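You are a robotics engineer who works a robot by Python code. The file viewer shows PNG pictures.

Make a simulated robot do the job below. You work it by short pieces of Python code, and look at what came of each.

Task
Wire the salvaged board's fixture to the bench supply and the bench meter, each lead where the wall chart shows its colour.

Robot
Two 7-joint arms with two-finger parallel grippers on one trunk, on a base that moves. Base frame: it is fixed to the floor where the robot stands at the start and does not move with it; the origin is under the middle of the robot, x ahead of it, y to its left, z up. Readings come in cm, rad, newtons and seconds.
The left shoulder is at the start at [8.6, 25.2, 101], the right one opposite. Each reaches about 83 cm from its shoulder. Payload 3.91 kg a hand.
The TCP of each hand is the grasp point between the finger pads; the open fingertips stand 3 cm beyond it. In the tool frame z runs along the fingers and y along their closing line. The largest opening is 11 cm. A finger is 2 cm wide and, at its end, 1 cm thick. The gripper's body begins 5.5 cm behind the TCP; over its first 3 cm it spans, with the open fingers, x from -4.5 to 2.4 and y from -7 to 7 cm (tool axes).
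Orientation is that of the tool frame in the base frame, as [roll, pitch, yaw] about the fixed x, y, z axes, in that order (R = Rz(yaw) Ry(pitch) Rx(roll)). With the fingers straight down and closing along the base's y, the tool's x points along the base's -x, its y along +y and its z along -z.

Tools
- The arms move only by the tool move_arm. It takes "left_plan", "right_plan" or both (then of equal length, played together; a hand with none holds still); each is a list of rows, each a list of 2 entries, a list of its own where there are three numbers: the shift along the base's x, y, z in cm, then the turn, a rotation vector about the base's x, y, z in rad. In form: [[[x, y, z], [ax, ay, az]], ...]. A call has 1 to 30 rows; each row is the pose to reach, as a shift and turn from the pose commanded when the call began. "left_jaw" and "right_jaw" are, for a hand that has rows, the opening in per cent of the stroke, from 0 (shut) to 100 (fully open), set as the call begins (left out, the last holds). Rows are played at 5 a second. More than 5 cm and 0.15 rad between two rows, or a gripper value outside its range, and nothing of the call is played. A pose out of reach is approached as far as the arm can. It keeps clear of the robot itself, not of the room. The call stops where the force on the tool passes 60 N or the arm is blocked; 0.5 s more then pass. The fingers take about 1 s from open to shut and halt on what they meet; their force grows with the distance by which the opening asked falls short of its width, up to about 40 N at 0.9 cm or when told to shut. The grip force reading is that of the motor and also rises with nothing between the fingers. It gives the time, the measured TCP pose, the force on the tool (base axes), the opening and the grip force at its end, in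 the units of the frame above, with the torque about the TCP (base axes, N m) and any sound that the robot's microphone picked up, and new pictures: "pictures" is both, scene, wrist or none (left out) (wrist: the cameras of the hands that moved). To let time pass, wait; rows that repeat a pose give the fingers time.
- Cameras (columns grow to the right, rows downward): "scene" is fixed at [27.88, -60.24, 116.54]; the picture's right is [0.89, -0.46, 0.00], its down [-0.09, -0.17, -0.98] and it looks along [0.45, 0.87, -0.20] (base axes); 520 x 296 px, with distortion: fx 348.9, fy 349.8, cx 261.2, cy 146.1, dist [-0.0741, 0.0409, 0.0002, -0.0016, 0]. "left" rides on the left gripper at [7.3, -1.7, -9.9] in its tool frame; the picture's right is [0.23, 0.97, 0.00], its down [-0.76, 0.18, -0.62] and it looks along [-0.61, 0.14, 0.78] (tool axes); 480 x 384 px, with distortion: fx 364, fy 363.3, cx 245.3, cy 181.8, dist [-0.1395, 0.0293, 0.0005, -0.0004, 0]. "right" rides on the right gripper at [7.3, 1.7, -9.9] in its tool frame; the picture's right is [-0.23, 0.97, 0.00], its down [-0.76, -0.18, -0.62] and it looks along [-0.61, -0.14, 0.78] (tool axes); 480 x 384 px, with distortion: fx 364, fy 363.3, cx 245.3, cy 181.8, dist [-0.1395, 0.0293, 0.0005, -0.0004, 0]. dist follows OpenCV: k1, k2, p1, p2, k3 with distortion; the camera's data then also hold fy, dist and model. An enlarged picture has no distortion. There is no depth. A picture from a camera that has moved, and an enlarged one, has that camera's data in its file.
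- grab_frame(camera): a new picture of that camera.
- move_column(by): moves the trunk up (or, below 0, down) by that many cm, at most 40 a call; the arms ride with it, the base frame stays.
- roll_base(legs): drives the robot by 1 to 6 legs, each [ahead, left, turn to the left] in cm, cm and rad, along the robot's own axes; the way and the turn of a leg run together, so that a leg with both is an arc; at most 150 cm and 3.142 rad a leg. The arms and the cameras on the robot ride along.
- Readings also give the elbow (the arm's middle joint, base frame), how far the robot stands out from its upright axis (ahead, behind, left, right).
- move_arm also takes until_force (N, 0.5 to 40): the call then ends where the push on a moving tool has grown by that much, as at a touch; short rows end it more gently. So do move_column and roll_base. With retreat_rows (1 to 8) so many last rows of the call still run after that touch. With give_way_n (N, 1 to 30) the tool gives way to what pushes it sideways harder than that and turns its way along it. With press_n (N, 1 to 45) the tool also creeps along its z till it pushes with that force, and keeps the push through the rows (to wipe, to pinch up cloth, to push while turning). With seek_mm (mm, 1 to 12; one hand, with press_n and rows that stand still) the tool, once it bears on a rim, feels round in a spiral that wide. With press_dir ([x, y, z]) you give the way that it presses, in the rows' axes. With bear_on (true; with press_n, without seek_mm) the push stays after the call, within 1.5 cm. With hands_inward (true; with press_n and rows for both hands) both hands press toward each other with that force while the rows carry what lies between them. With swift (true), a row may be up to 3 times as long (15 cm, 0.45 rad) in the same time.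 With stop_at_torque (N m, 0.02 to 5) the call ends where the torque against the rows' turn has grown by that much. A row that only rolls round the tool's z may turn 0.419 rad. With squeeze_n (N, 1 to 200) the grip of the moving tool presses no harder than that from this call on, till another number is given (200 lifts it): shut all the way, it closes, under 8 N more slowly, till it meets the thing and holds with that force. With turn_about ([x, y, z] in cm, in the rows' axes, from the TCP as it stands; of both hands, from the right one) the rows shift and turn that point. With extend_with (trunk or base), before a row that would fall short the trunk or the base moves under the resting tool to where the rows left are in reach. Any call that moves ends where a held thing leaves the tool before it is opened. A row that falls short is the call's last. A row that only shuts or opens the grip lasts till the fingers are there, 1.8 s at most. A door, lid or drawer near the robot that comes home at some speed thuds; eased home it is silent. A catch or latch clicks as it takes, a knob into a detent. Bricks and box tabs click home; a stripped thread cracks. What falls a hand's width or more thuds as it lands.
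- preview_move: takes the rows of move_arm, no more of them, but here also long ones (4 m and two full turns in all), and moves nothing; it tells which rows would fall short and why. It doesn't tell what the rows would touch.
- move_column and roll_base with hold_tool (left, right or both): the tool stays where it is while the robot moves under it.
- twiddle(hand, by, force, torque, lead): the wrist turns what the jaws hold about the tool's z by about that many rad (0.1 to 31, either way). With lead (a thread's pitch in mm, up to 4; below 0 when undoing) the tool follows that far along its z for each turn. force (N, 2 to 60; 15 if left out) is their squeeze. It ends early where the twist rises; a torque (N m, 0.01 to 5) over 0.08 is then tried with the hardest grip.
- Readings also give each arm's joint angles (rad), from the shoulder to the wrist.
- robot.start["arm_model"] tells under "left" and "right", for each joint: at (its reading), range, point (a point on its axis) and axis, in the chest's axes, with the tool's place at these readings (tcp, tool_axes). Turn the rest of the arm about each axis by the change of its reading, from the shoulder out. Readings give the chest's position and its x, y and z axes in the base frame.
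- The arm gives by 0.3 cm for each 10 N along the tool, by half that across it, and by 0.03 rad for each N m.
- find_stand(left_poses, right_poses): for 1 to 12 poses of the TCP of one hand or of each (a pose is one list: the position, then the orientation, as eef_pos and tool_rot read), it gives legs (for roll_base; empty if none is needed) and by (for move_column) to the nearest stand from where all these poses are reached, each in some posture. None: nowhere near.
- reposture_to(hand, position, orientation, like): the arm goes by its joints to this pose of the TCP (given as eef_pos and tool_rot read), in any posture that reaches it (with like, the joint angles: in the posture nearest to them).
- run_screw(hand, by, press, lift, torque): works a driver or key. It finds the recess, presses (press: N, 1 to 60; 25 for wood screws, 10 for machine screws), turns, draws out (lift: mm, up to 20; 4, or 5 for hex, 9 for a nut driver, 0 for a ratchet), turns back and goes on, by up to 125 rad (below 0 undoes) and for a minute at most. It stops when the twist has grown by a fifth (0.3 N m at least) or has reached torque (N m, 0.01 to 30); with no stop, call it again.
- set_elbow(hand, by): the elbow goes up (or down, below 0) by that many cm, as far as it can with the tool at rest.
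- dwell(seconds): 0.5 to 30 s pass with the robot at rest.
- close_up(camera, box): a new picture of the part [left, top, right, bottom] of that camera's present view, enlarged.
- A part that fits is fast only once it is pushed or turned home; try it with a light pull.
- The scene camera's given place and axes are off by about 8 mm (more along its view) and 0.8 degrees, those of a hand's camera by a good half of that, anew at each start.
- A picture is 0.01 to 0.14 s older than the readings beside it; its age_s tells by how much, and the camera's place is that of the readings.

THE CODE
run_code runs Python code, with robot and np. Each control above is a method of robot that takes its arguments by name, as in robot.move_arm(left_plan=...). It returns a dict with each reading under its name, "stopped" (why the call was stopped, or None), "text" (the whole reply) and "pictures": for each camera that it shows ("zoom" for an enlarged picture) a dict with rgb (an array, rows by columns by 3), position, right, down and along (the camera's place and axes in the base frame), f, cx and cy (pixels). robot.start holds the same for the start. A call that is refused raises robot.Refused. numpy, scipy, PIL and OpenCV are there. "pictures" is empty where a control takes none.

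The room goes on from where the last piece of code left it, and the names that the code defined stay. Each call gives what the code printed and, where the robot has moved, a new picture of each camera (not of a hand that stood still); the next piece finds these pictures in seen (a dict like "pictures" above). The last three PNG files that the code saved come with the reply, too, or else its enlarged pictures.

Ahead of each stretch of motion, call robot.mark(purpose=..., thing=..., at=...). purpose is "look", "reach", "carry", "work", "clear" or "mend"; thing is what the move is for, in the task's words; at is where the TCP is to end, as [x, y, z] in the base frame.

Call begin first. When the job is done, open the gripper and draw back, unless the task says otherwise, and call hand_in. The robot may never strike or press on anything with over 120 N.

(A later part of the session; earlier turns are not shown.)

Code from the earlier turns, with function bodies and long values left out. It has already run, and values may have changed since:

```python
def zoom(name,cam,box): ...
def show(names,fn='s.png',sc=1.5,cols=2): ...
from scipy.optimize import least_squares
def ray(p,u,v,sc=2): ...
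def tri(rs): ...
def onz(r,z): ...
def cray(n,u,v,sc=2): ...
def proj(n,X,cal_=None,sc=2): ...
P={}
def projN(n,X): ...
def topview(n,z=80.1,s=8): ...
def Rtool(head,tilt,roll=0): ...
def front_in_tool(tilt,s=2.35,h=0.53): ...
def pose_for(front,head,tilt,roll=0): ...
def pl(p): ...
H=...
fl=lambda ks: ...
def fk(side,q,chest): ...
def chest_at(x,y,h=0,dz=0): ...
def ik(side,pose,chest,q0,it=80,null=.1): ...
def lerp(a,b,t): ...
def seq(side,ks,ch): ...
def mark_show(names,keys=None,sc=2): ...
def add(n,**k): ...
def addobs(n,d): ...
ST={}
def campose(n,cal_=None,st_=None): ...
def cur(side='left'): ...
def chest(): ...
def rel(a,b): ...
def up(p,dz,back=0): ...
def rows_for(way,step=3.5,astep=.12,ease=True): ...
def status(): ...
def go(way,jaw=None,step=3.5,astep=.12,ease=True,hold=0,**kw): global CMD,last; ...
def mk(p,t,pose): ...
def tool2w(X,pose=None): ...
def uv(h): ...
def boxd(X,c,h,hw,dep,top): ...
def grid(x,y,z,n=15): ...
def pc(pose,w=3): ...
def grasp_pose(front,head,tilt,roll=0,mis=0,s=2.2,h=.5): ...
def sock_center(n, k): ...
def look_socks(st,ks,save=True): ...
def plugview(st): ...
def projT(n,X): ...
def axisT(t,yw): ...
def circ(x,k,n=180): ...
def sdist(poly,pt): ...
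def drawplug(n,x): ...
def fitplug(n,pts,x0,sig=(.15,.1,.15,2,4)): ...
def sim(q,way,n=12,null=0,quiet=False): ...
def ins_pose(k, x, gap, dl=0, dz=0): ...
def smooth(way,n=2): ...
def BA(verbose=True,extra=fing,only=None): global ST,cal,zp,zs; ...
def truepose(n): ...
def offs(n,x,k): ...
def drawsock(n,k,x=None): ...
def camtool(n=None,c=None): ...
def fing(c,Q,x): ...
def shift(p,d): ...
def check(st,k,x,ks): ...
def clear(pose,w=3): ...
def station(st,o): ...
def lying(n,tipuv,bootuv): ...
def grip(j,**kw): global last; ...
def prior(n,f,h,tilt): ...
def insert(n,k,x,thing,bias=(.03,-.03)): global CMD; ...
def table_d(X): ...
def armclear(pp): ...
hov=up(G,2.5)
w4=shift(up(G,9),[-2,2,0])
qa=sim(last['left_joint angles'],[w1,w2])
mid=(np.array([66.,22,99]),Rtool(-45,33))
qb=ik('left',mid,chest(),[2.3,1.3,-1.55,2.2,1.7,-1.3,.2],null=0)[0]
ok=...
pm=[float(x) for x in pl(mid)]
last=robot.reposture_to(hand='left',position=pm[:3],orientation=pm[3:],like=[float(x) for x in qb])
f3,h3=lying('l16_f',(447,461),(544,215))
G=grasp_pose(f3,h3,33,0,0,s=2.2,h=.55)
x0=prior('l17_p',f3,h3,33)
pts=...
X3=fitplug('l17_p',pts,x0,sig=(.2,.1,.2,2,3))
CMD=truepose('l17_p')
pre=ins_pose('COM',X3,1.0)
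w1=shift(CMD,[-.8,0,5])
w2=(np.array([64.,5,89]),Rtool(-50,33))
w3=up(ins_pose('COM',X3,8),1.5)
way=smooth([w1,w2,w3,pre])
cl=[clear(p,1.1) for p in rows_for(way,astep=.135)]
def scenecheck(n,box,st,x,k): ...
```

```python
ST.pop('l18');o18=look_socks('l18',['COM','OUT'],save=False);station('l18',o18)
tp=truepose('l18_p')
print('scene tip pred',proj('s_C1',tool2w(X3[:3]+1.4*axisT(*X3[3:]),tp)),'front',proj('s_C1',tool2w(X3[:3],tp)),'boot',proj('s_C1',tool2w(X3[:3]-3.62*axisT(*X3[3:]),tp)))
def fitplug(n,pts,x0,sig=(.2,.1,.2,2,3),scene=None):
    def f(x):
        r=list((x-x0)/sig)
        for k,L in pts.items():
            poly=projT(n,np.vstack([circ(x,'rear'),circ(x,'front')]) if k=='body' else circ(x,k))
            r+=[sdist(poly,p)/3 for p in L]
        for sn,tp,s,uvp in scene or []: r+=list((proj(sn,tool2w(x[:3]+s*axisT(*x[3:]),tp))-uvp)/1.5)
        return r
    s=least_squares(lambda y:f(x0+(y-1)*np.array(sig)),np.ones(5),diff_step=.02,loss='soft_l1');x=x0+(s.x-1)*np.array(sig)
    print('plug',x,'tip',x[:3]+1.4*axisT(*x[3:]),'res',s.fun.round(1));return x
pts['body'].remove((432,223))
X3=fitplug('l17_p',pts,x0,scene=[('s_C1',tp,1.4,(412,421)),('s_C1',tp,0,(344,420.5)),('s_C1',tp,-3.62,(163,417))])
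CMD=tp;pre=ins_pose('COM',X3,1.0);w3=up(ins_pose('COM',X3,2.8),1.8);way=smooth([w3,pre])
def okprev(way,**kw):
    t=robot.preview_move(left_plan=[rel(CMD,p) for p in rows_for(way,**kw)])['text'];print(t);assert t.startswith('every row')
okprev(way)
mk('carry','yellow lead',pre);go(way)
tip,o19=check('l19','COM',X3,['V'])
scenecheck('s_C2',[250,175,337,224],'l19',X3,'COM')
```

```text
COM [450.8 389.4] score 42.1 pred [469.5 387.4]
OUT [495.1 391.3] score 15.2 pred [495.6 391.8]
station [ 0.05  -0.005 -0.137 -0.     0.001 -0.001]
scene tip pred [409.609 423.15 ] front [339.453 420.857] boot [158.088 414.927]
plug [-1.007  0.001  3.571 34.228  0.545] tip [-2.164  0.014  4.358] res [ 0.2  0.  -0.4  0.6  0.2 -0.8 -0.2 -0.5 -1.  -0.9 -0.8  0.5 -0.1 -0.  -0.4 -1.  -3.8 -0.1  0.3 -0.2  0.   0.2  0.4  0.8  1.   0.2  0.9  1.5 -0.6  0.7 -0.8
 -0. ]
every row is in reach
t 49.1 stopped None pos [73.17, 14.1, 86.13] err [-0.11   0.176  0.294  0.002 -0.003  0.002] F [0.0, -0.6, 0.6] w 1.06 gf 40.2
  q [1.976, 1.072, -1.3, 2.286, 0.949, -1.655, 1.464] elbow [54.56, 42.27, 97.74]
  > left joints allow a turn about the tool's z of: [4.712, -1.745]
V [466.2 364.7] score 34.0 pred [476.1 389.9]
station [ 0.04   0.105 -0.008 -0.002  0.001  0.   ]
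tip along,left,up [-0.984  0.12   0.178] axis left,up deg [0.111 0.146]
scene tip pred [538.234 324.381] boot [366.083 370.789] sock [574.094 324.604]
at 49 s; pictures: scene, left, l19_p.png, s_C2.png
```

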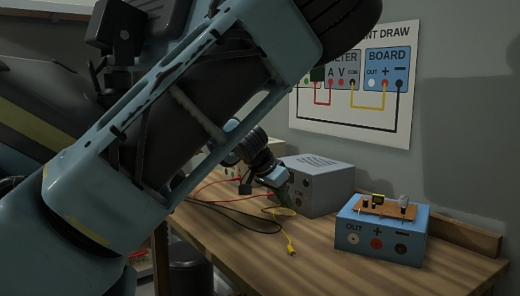

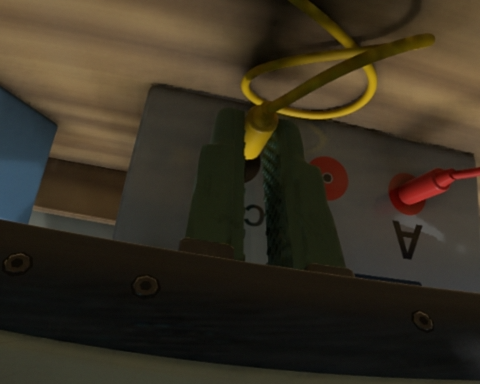

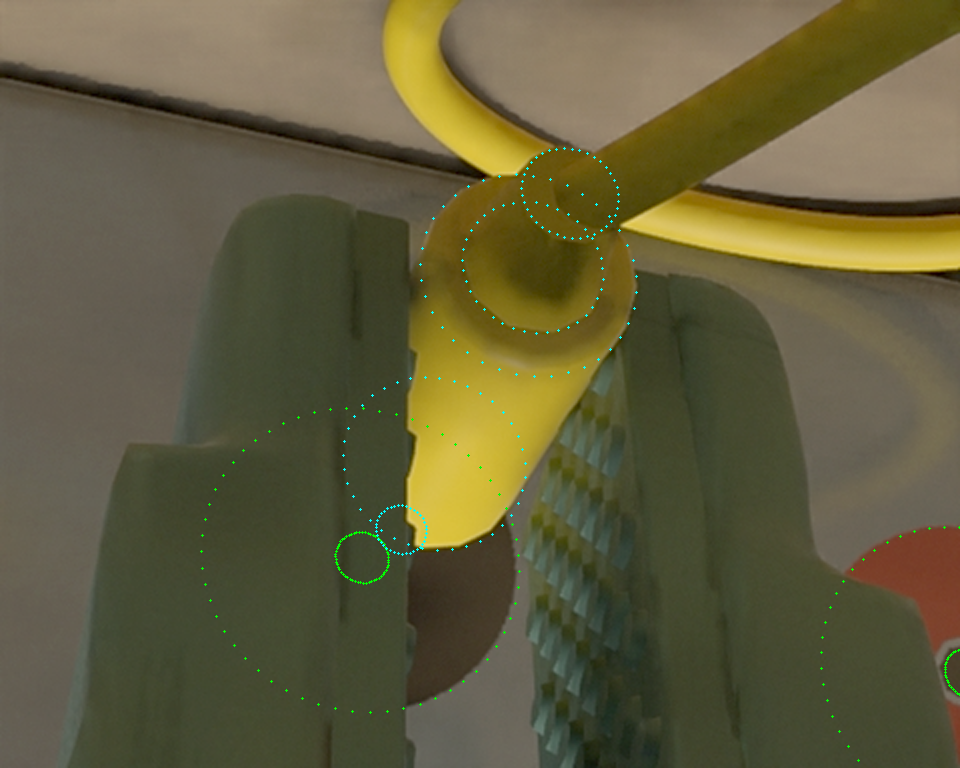

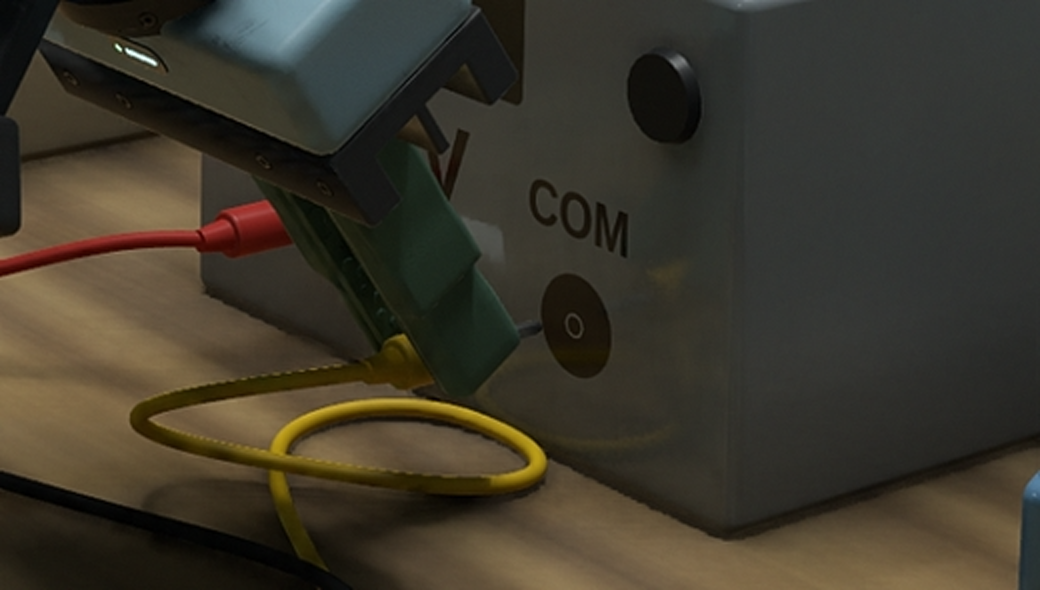

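```python
def insert(n,k,x,thing,ks,bias=(.01,-.02)):
    global CMD
    a,b=uv(H[k]);CMD=truepose(n);tip=tool2w(x[:3]+1.4*axisT(*x[3:]),CMD)
    at0=shift(CMD,P[k]-tip+b*bias[0]+[0,0,bias[1]]);st=n.split('_')[0]
    mk('work',thing,shift(at0,a*1.4))
    go([shift(at0,-a*.45),shift(at0,a*.75)],step=.3,ease=False,until_force=7)
    tip,_=check(st+'a',k,x,ks);d=tip-P[k]
    if d@a<.3 or abs(d@b)>.15 or abs(d[2])>.15: print('NOT ENTERED');return False
    go([shift(CMD,a*(1.4-d@a+.65+min(0,np.array(last['left_force'])@a)/23))],step=.22,ease=False,until_force=20)
    check(st+'a',k,x,ks);return True
insert('l19_p','COM',X3,'yellow lead',['V'])
scenecheck('s_C2',[250,175,337,224],'l19a',X3,'COM')
```

```text
t 50.9 stopped stopped in row 6 (left hand): the force on the tool changed by as much as was asked; the commanded pose now lies on the row's line, as far along as the tool got pos [74.42, 14.15, 85.81] err [-0.588 -0.012  0.005  0.    -0.004 -0.   ] F [0.2, 2.2, 2.2] w 1.06 gf 39.7
  q [1.967, 1.061, -1.299, 2.244, 0.934, -1.637, 1.436] elbow [54.74, 42.0, 97.52]
  > left joints allow a turn about the tool's z of: [4.538, -1.92]
  > stopped in row 6 (left hand): the force on the tool changed by as much as was asked; the commanded pose now lies on the row's line, as far along as the tool got
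V [477.4 393.3] score 37.6 pred [473.6 388.5]
station [-0.015 -0.019  0.003  0.    -0.    -0.   ]
tip along,left,up [ 0.279  0.042 -0.04 ] axis left,up deg [0.058 0.347]
NOT ENTERED
scene tip pred [582.018 323.268] boot [412.388 369.977] sock [574.094 324.604]
at 51 s; pictures: scene, left, l19a_p.png, s_C2.png
```

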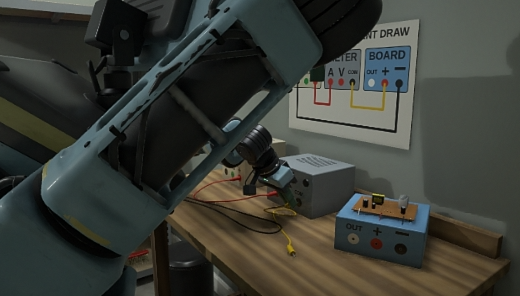

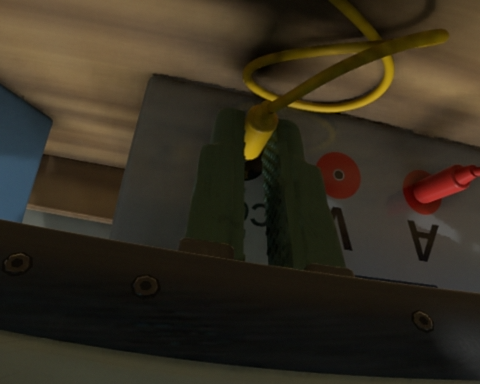

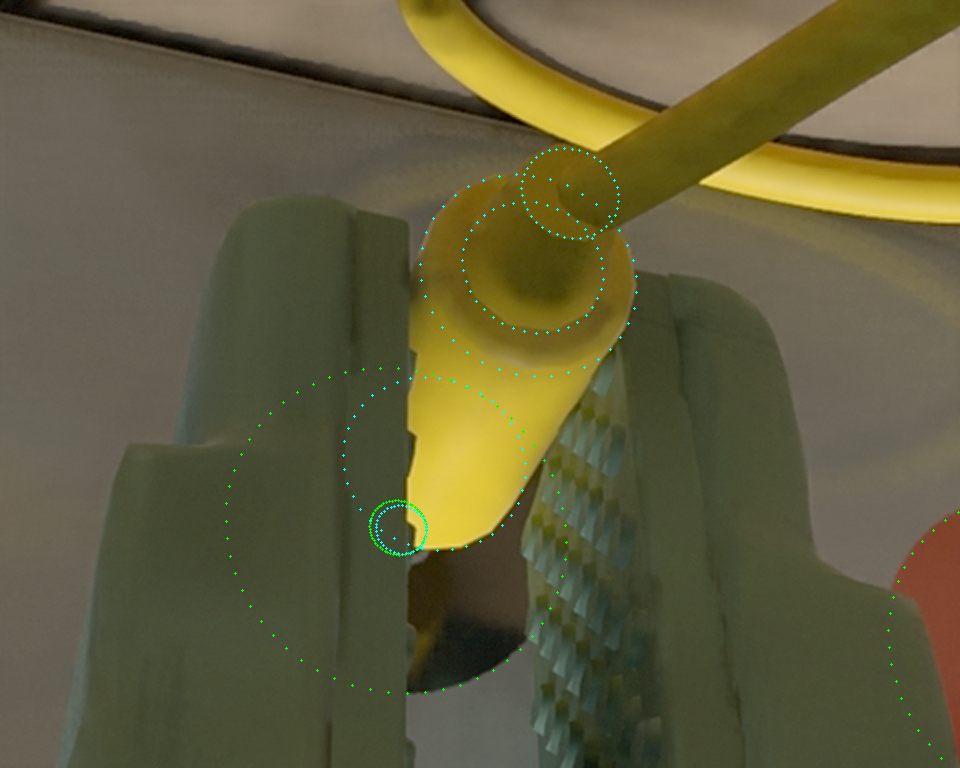

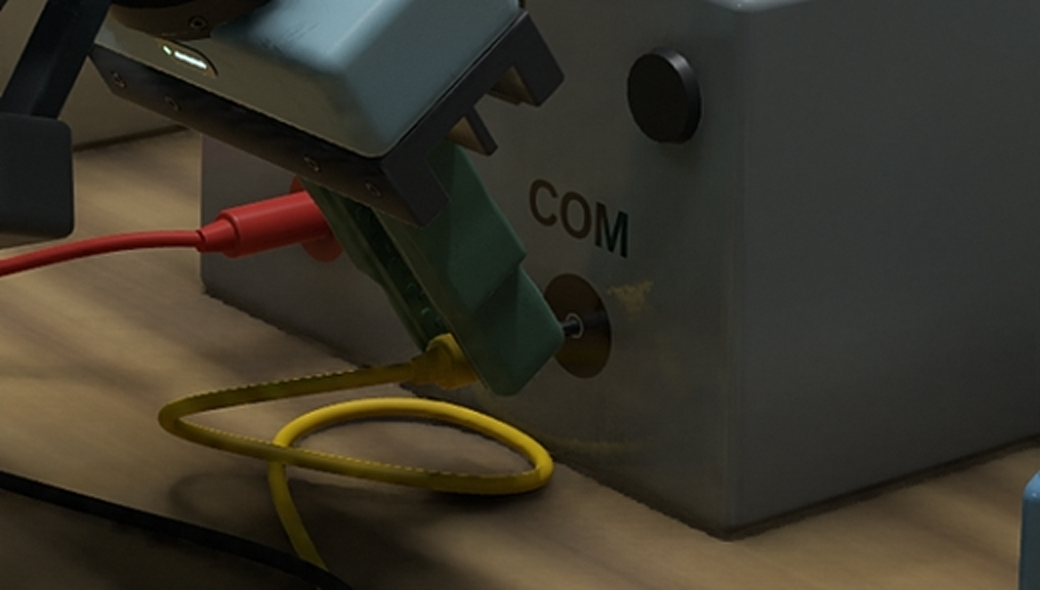

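```python
a,b=uv(H['COM']);w=shift(CMD,a*.15+b*.04+[0,0,.04])
go([w,shift(w,a*1.6)],step=.22,ease=False,until_force=22)
tip,_=check('l20','COM',X3,['V']);scenecheck('s_C2',[250,175,337,224],'l20',X3,'COM')
```

```text
t 53.0 stopped None pos [75.78, 14.25, 85.87] err [-0.368 -0.182  0.02  -0.003  0.007  0.003] F [-13.1, 1.1, 4.6] w 1.06 gf 40.2
  q [1.965, 1.051, -1.293, 2.194, 0.939, -1.618, 1.403] elbow [54.6, 41.69, 97.53]
  > left joints allow a turn about the tool's z of: [4.538, -1.92]
  > heard: snap
V [415.3 381.3] score 33.3 pred [469.8 388.4]
station [ 0.198  0.03  -0.056 -0.     0.003  0.   ]
tip along,left,up [ 1.432  0.018 -0.032] axis left,up deg [ 0.28  -0.011]
scene tip pred [620.269 313.228] boot [453.558 358.241] sock [574.094 324.604]
at 53 s; pictures: scene, left, l20_p.png, s_C2.png
```

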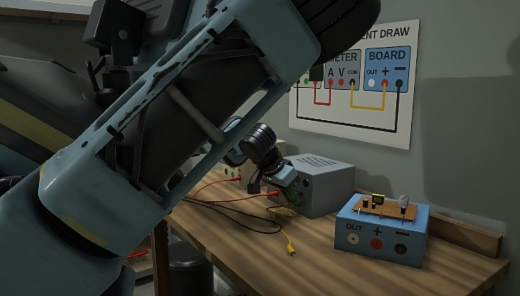

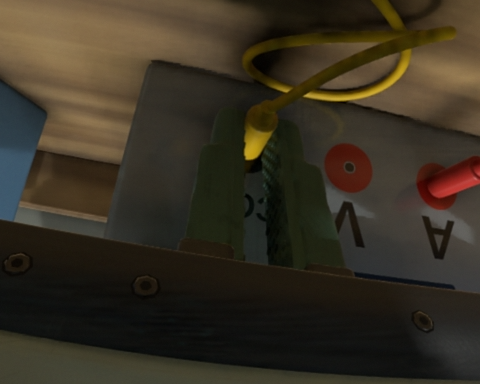

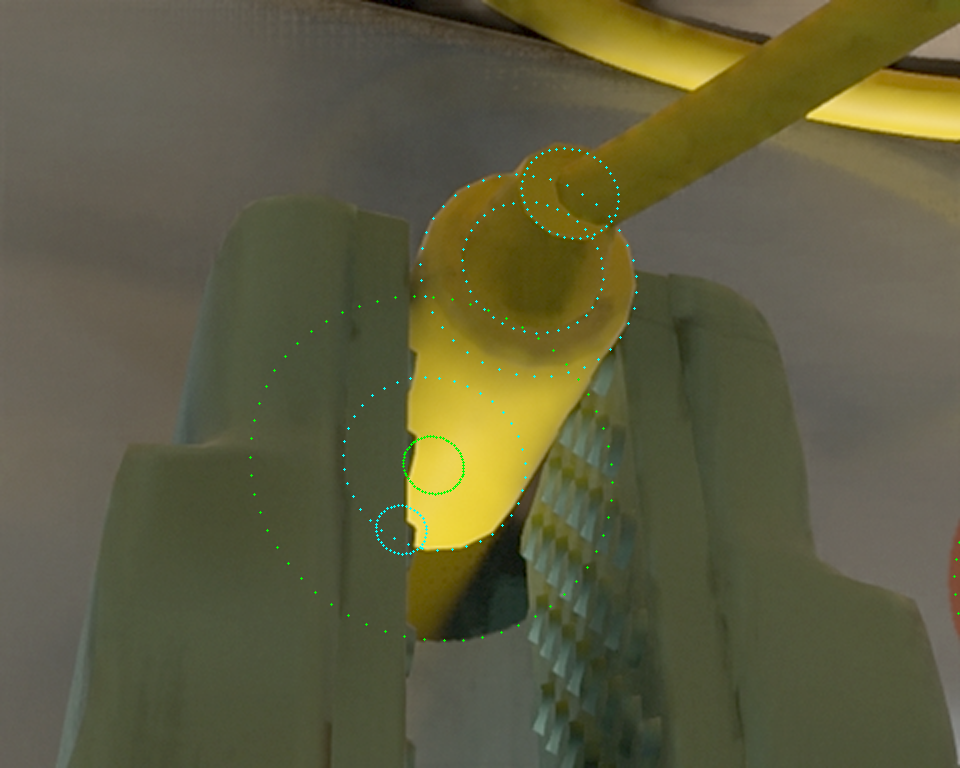

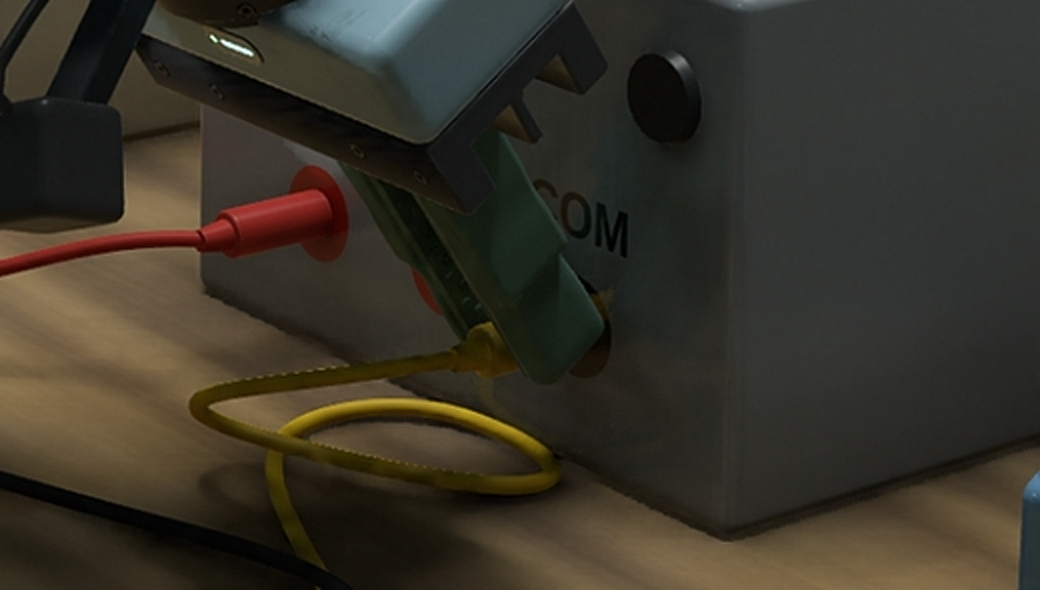

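```python
def pull(k):
    a,b=uv(H[k]);go([shift(CMD,-a*(.17-np.array(last['left_force'])@a/24))],step=.35,ease=False)
pull('COM');tip,_=check('l21','COM',X3,['V'])
zoom('s_y2','scene',[255,220,342,269]);mark_show(['s_y2'],['y1tip','y1f'])
zoom('s_all','scene',[170,165,340,262]);show(['s_all'],sc=2)
```

```text
t 53.9 stopped None pos [75.75, 14.24, 85.84] err [ 0.3   -0.095 -0.01  -0.004 -0.003  0.006] F [3.7, 0.8, 1.8] w 1.06 gf 40.1
  q [1.962, 1.054, -1.292, 2.208, 0.927, -1.621, 1.414] elbow [54.67, 41.63, 97.52]
  > left joints allow a turn about the tool's z of: [4.538, -1.92]
V [451.8 403.2] score 34.9 pred [473.1 396. ]
station [ 0.077 -0.027 -0.023  0.     0.001 -0.   ]
tip along,left,up [ 1.537  0.08  -0.063] axis left,up deg [0.349 0.472]
s_y2 y1tip 468.1 438.4
s_y2 y1f 447.5 401.5
at 54 s; pictures: scene, l21_p.png, s_y2.png, s_all.png
```

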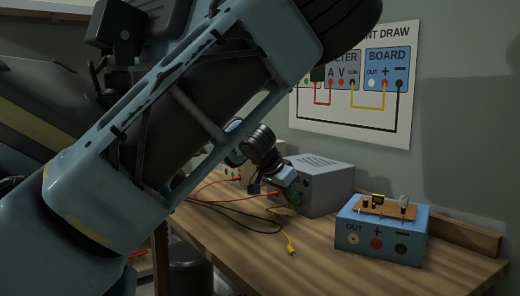

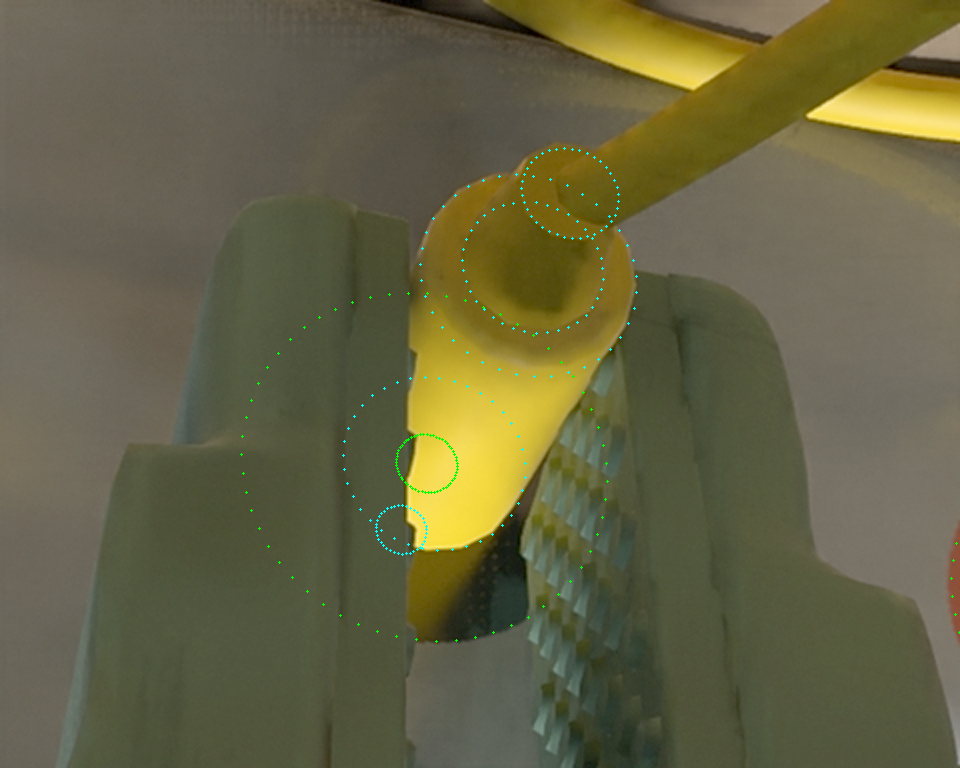

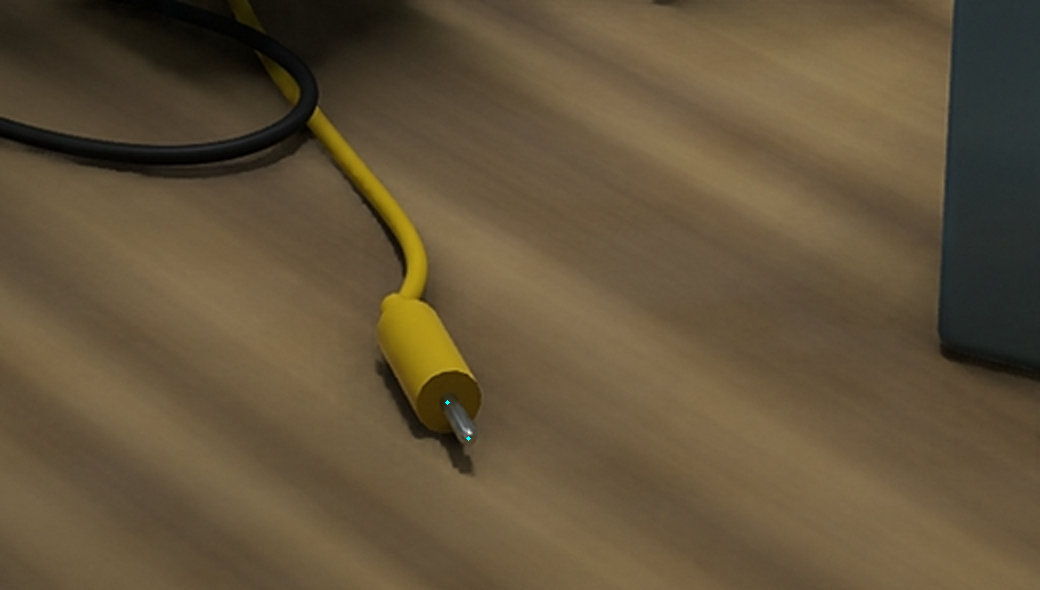

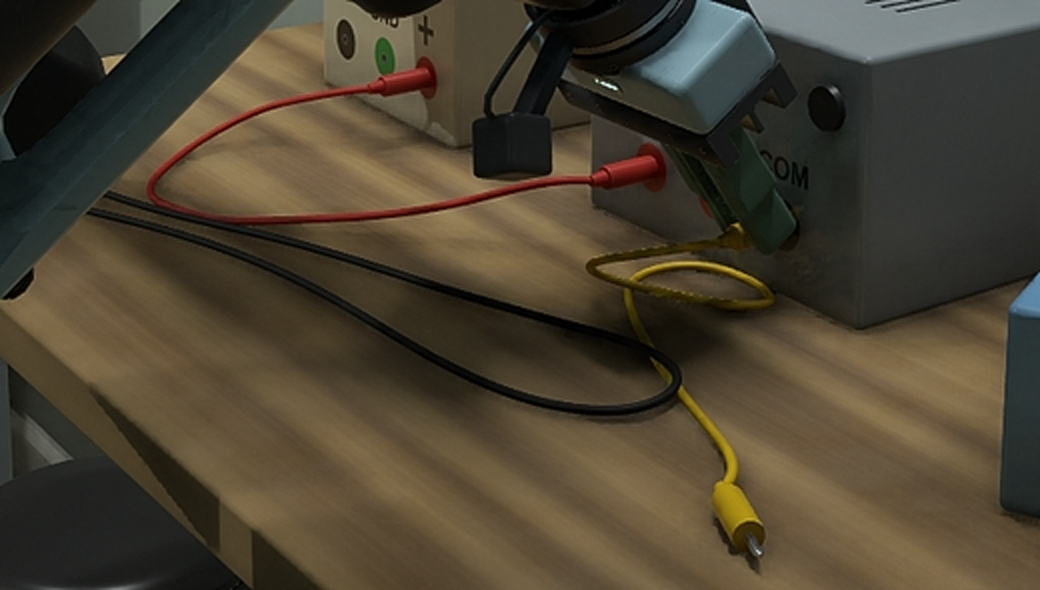

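```python
G=grasp_pose(P['y1f'],-106.3,35,0,0,s=2.35,h=.55);hov=up(G,2.5)
w1=shift(CMD,-a*.8+[0,0,3.2]);w2=(np.array([70.,6,89.5]),Rtool(-40,35));w3=up(G,5.5)
way=smooth([w1,w2,w3,hov])
def minclear(way,w,**kw):
    cl=[clear(p,w) for p in rows_for(way,**kw)];m={k:round(float(min(c[k] for c in cl)),1) for k in cl[0]};print(m);return m
qq=sim(last['left_joint angles'],[w1,w2,w3,hov,G,up(G,4),up(grasp_pose(P['brd+'],33.6,35),0,5),grasp_pose(P['brd+'],33.6,35)])
m=minclear(way,3,astep=.135);assert min(m.values())>.6
okprev(way,astep=.135)
mk('clear','yellow lead',w1);grip(27)
mk('reach','yellow lead',hov);go(way,astep=.135)
zoom('l22_f','left',[135,0,375,192]);mark_show(['l22_f'],['y1tip','y1b'])
```

```text
[ 2.03  1.05 -1.25  2.23  1.01 -1.69  1.4 ] 0.0 0.28 elbow [55.1 41.7 98.7] low 97.5
[ 2.01  1.08 -1.21  2.31  1.24 -1.32  0.74] 0.0 0.2 elbow [54.5 42.3 98.6] low 98.6
[ 1.96  0.88 -1.19  2.03  1.84 -1.29 -0.54] 0.0 0.48 elbow [58.4 37.4 96.7] low 96.7
[ 1.91  0.89 -1.22  2.04  1.79 -1.24 -0.57] 0.0 0.47 elbow [58.  37.7 95.4] low 95.4
[ 1.86  0.89 -1.24  2.04  1.75 -1.21 -0.59] 0.0 0.48 elbow [57.6 37.8 94.4] low 94.4
[ 1.93  0.89 -1.2   2.04  1.82 -1.27 -0.56] 0.0 0.48 elbow [58.2 37.6 96. ] low 94.5
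[ 2.08 -0.07 -1.42  1.37  0.9  -2.01  2.05] 0.042 0.0 elbow [62.2  6.7 97.7] low 96.3
[ 2.11  0.01 -1.45  1.34  0.91 -1.96  1.97] 0.0 0.05 elbow [63.2  9.3 98.8] low 98.2
{'sup': 19.9, 'met': 4.0, 'brd': 5.7, 'fing': 0.9, 'knob': 5.5, 'body': 7.8, 'tips': 2.5}
every row is in reach
t 54.9 stopped None pos [75.75, 14.24, 85.83] err [ 0.3   -0.095 -0.02  -0.006 -0.003  0.005] F [-0.3, 0.1, 0.7] w 2.94 gf 0.0
  q [1.96, 1.054, -1.29, 2.208, 0.927, -1.62, 1.414] elbow [54.76, 41.94, 97.61]
  > left_mean force: [0.23, 0.07, 0.24]
  > left joints allow a turn about the tool's z of: [4.538, -1.92]
t 58.8 stopped None pos [65.79, -1.25, 85.28] err [ 0.118 -0.118 -0.269  0.001  0.003 -0.   ] F [0.4, 0.0, -0.2] w 2.94 gf 0.1
  q [1.894, 0.883, -1.216, 2.026, 1.789, -1.246, -0.579] elbow [58.29, 37.11, 95.42]
  > left joints allow a turn about the tool's z of: [2.443, -3.665]
l22_f y1tip 428.9 475.5
l22_f y1b 520.9 251.7
at 59 s; pictures: scene, left, l22_f.png
```

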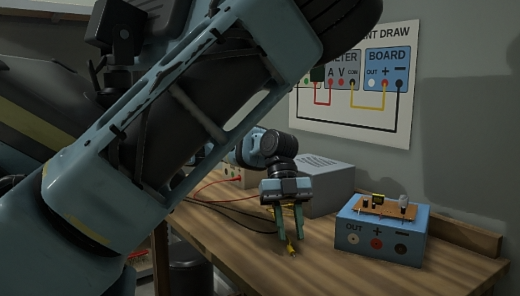

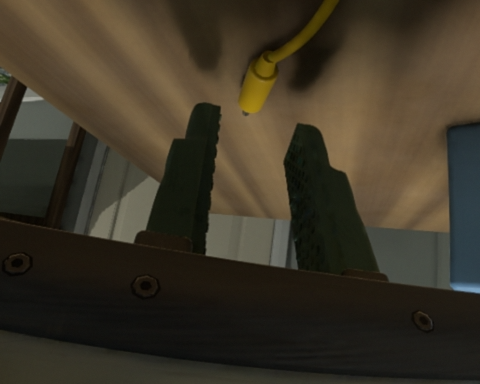

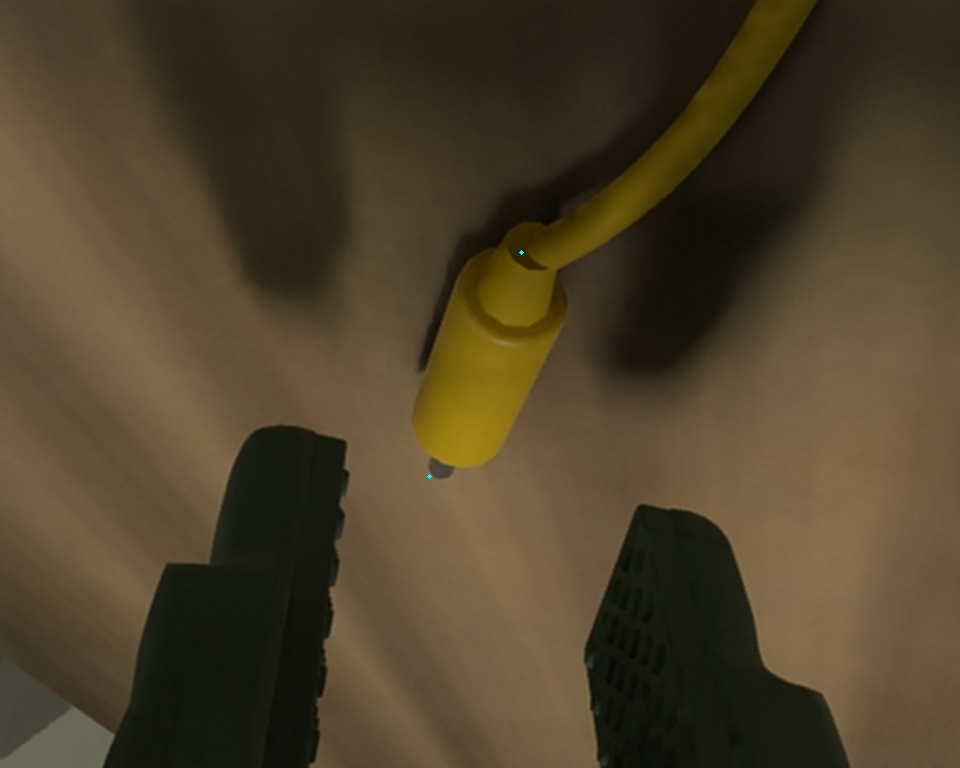

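```python
f4,h4=lying('l22_f',(440,471),(531,245));CMD=truepose('l22_f')
G=grasp_pose((f4+P['y1f'])/2,h4,35,0,0,s=2.35,h=.55);print(pc(G,2.8))
mk('reach','yellow lead',G)
go([up(G,-.08)],step=.5,ease=False,until_force=2.5)
assert abs(cur()[0][2]-G[0][2])<.35
grip(0);plugview('l23');print(pc(truepose('l23_p')))
zoom('s_y3','scene',[255,220,342,269]);show(['s_y3'],sc=2)
```

```text
len 4.94 head -105.9 front [64.896 -4.118 80.573]
{'sup': 26.29, 'met': 6.55, 'brd': 4.87, 'fing': 6.74, 'knob': 7.56, 'body': 5.3, 'tips': 0.05}
t 60.1 stopped None pos [65.57, -1.07, 83.13] err [-0.15  -0.012  0.158  0.001  0.004  0.   ] F [0.0, 0.2, 0.2] w 2.94 gf 0.0
  q [1.848, 0.895, -1.232, 2.042, 1.745, -1.21, -0.583] elbow [57.7, 37.58, 94.01]
  > left joints allow a turn about the tool's z of: [2.443, -3.665]
t 60.9 stopped None pos [65.56, -1.06, 83.15] err [-0.16  -0.002  0.178  0.001  0.003  0.001] F [-0.6, -0.1, 0.6] w 1.04 gf 39.7
  q [1.848, 0.895, -1.232, 2.042, 1.745, -1.21, -0.583] elbow [57.7, 37.58, 94.01]
  > left_mean force: [0.12, 0.15, 0.35]
  > left joints allow a turn about the tool's z of: [2.443, -3.665]
{'sup': 26.37, 'met': 6.73, 'brd': 4.94, 'fing': 6.78, 'knob': 7.73, 'body': 5.37, 'tips': 0.11}
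at 61 s; pictures: scene, left, l23_p.png, s_y3.png
```

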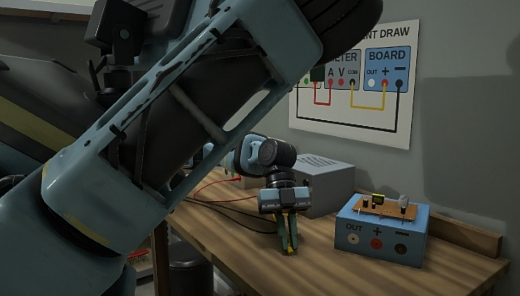

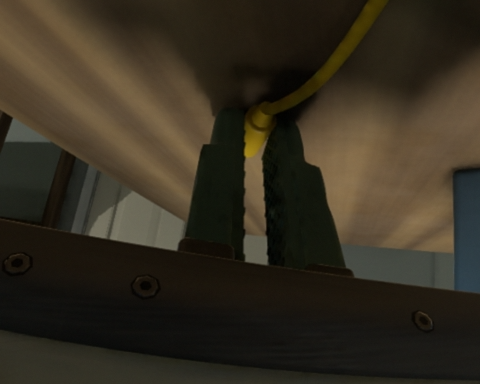

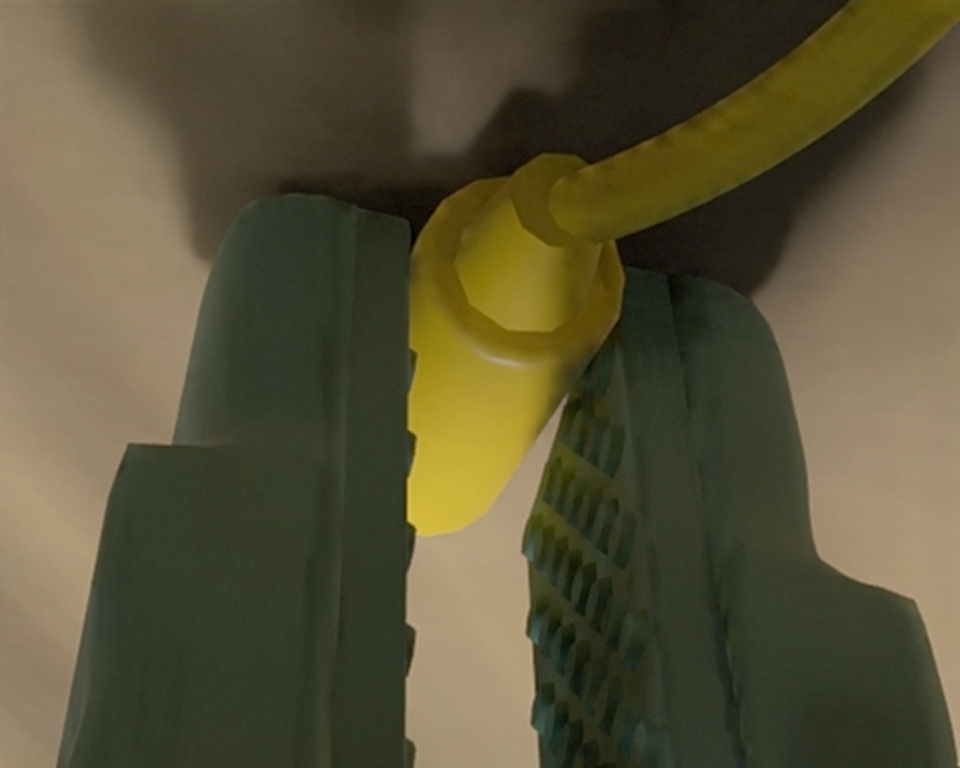

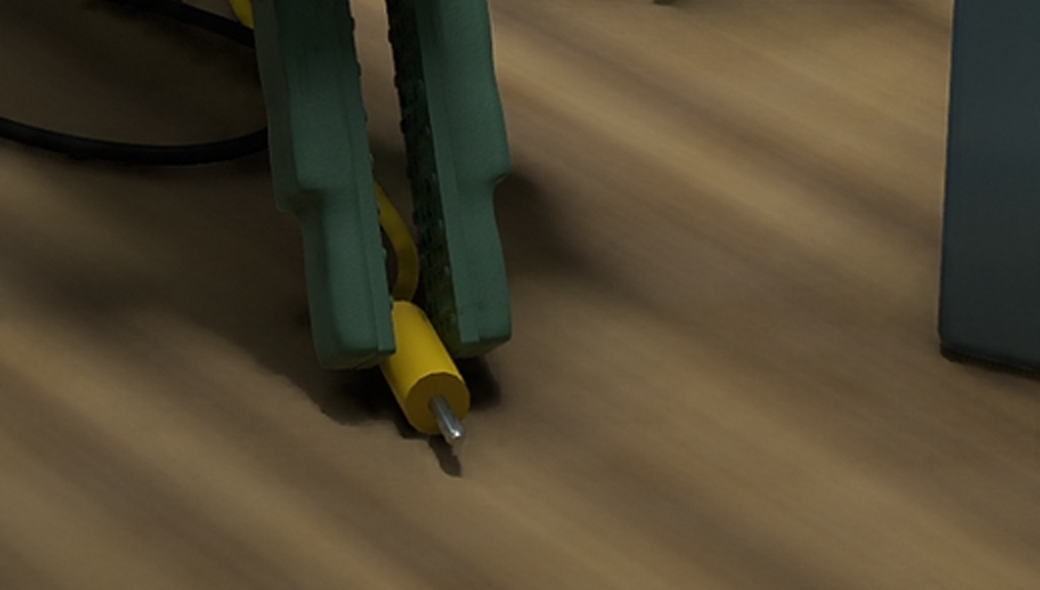

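```python
x0=prior('l23_p',f4,h4,35);print(x0);CMD=truepose('l23_p')
pts={'end':[(545,153),(518,169),(511,195),(524,227),(552,245),(577,155)],'base':[(454,264),(469,304),(505,329),(550,331),(586,305),(602,255)],'body':[(480,180),(442,202),(624,280),(616,245),(420,535),(460,530),(489,508),(545,425),(615,327)]}
X4=fitplug('l23_p',pts,x0);print(tool2w(X4[:3],CMD)[2]-zp, 's,h',Rtool(0,X4[3])@(X4[:3]-[1,0,3]))
print(proj('s_y3',tool2w(X4[:3]+1.4*axisT(*X4[3:]),CMD)),(457,438),proj('s_y3',tool2w(X4[:3],CMD)),(438,403))
pre=ins_pose('brd+',X4,1.0)
w1=shift(CMD,[0,-1,3.2]);w3=lerp(w1,ins_pose('brd+',X4,3.0),.92)
way=smooth([w1,w3,pre]);a,b=uv(H['brd+'])
gaps=[(tool2w(X4[:3]+1.4*axisT(*X4[3:]),p)-P['brd+'])@a for p in rows_for(way,astep=.135)];print(np.array(gaps).round(1))
m=minclear(way,1.1,astep=.135);assert min(m.values())>.6 and max(gaps)<-.9
okprev(way+[ins_pose('brd+',X4,-2)],astep=.135)
mk('carry','yellow lead',pre);go(way,astep=.135,until_force=5)
tip,o24=check('l24','brd+',X4,['OUT','brd-'])
scenecheck('s_B1',[325,220,412,269],'l24',X4,'brd+')
```

```text
[-1.079  0.     3.865 35.     0.   ]
plug [-1.064 -0.061  3.812 35.92  -0.258] tip [-2.197 -0.067  4.633] res [ 0.1 -0.6 -0.3  0.5 -0.1 -0.8 -1.  -0.6 -0.5 -0.8 -1.3  0.2 -0.   0.1 -0.2 -0.8 -4.3  0.7  0.9  0.1  0.  -0.2 -0.2  0.8  1.1 -0.2]
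0.03428865950910165 s,h [ 2.147 -0.061  0.553]
[458.217 434.873] (457, 438) [435.693 394.541] (438, 403)
[-8.4 -8.2 -8.  -7.6 -7.2 -6.8 -6.3 -5.9 -5.4 -5.  -4.5 -4.1 -3.7 -3.4 -3.1 -2.8 -2.6 -2.3 -1.6 -1. ]
{'sup': 26.9, 'met': 7.2, 'brd': 4.7, 'fing': 2.9, 'knob': 8.7, 'body': 7.0, 'tips': 1.7}
every row is in reach
t 69.3 stopped None pos [74.76, -16.35, 85.94] err [0.082 0.011 0.026 0.001 0.001 0.001] F [-1.0, 1.2, 0.2] w 1.04 gf 40.3
  q [2.243, -0.026, -1.635, 1.361, 1.112, -1.868, 2.107] elbow [63.03, 8.44, 102.69]
  > left joints allow a turn about the tool's z of: [5.061, -0.873]
OUT [463.2 368. ] score 27.0 pred [473.8 385.7]
brd- [468.9 369.2] score 35.5 pred [494.2 392.7]
station [ 0.073  0.081  0.13  -0.001  0.001 -0.001]
tip along,left,up [-0.886 -0.005 -0.026] axis left,up deg [0.076 0.113]
scene tip pred [596.399 306.771] boot [535.329 435.577] sock [606.272 284.332]
at 69 s; pictures: scene, left, l24_p.png, s_B1.png
```

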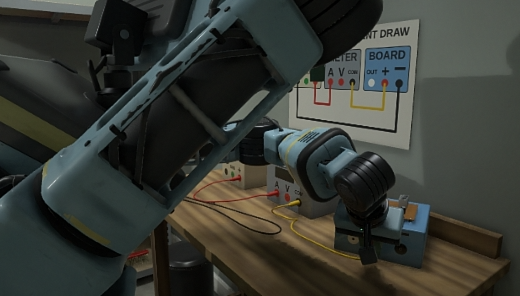

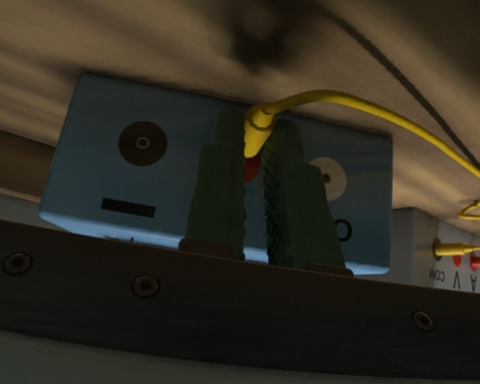

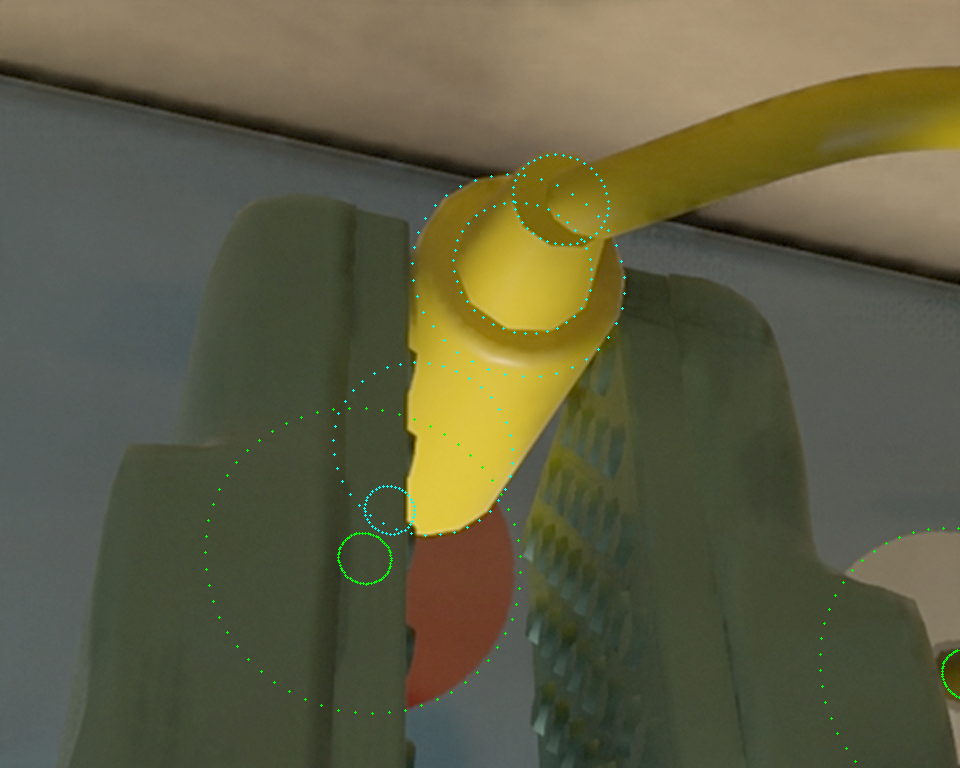

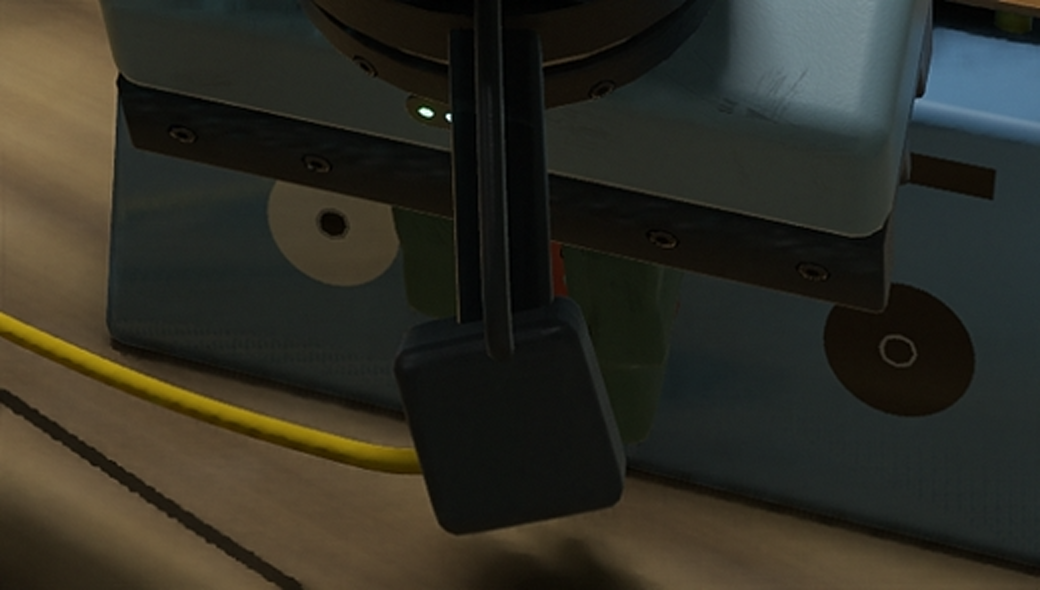

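```python
def insert(n,k,x,thing,ks,bias=(.01,0)):
    global CMD
    a,b=uv(H[k]);CMD=truepose(n);tip=tool2w(x[:3]+1.4*axisT(*x[3:]),CMD)
    at0=shift(CMD,P[k]-tip+b*bias[0]+[0,0,bias[1]]);st=n.split('_')[0]
    mk('work',thing,shift(at0,a*1.4))
    go([shift(at0,-a*.45),shift(at0,a*.75)],step=.3,ease=False,until_force=9)
    tip,_=check(st+'a',k,x,ks);d=tip-P[k]
    if d@a<.27 or abs(d@b)>.12 or abs(d[2])>.12: print('NOT ENTERED');return False
    go([shift(CMD,a*(1.4-d@a+.62+min(0,np.array(last['left_force'])@a)/23))],step=.22,ease=False,until_force=20)
    check(st+'a',k,x,ks);return True
insert('l24_p','brd+',X4,'yellow lead',['OUT','brd-'],bias=(0,0))
scenecheck('s_B1',[325,220,412,269],'l24a',X4,'brd+')
```

```text
t 70.9 stopped None pos [75.91, -15.54, 85.92] err [-0.23  -0.13   0.015 -0.005  0.    -0.005] F [-3.1, -1.8, 1.3] w 1.04 gf 39.6
  q [2.323, -0.01, -1.742, 1.356, 1.213, -1.768, 2.112] elbow [62.82, 8.54, 105.11]
  > left joints allow a turn about the tool's z of: [5.061, -1.047]
OUT [453.  397.7] score 24.1 pred [478.6 393.9]
brd- [475.4 406.3] score 33.9 pred [499.7 401.2]
station [ 0.099 -0.017 -0.022  0.     0.001  0.   ]
tip along,left,up [ 0.411  0.015 -0.021] axis left,up deg [-0.207 -0.12 ]
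t 72.7 stopped None pos [76.72, -14.98, 86.09] err [-0.631 -0.374  0.185 -0.011  0.011 -0.009] F [-10.6, -5.8, 2.0] w 1.03 gf 40.2
  q [2.32, 0.009, -1.738, 1.346, 1.21, -1.754, 2.082] elbow [62.79, 9.4, 105.19]
  > left joints allow a turn about the tool's z of: [5.061, -1.047]
  > heard: snap
OUT [455.7 388.7] score 20.1 pred [470.6 394.6]
brd- [486.1 394.4] score 36.6 pred [495.7 401.9]
station [ 0.145  0.014 -0.062 -0.     0.002 -0.   ]
tip along,left,up [ 1.37  -0.024 -0.022] axis left,up deg [-0.302 -0.72 ]
scene tip pred [622.743 254.184] boot [563.358 371.48 ] sock [606.272 284.332]
at 73 s; pictures: scene, left, l24a_p.png, s_B1.png
```

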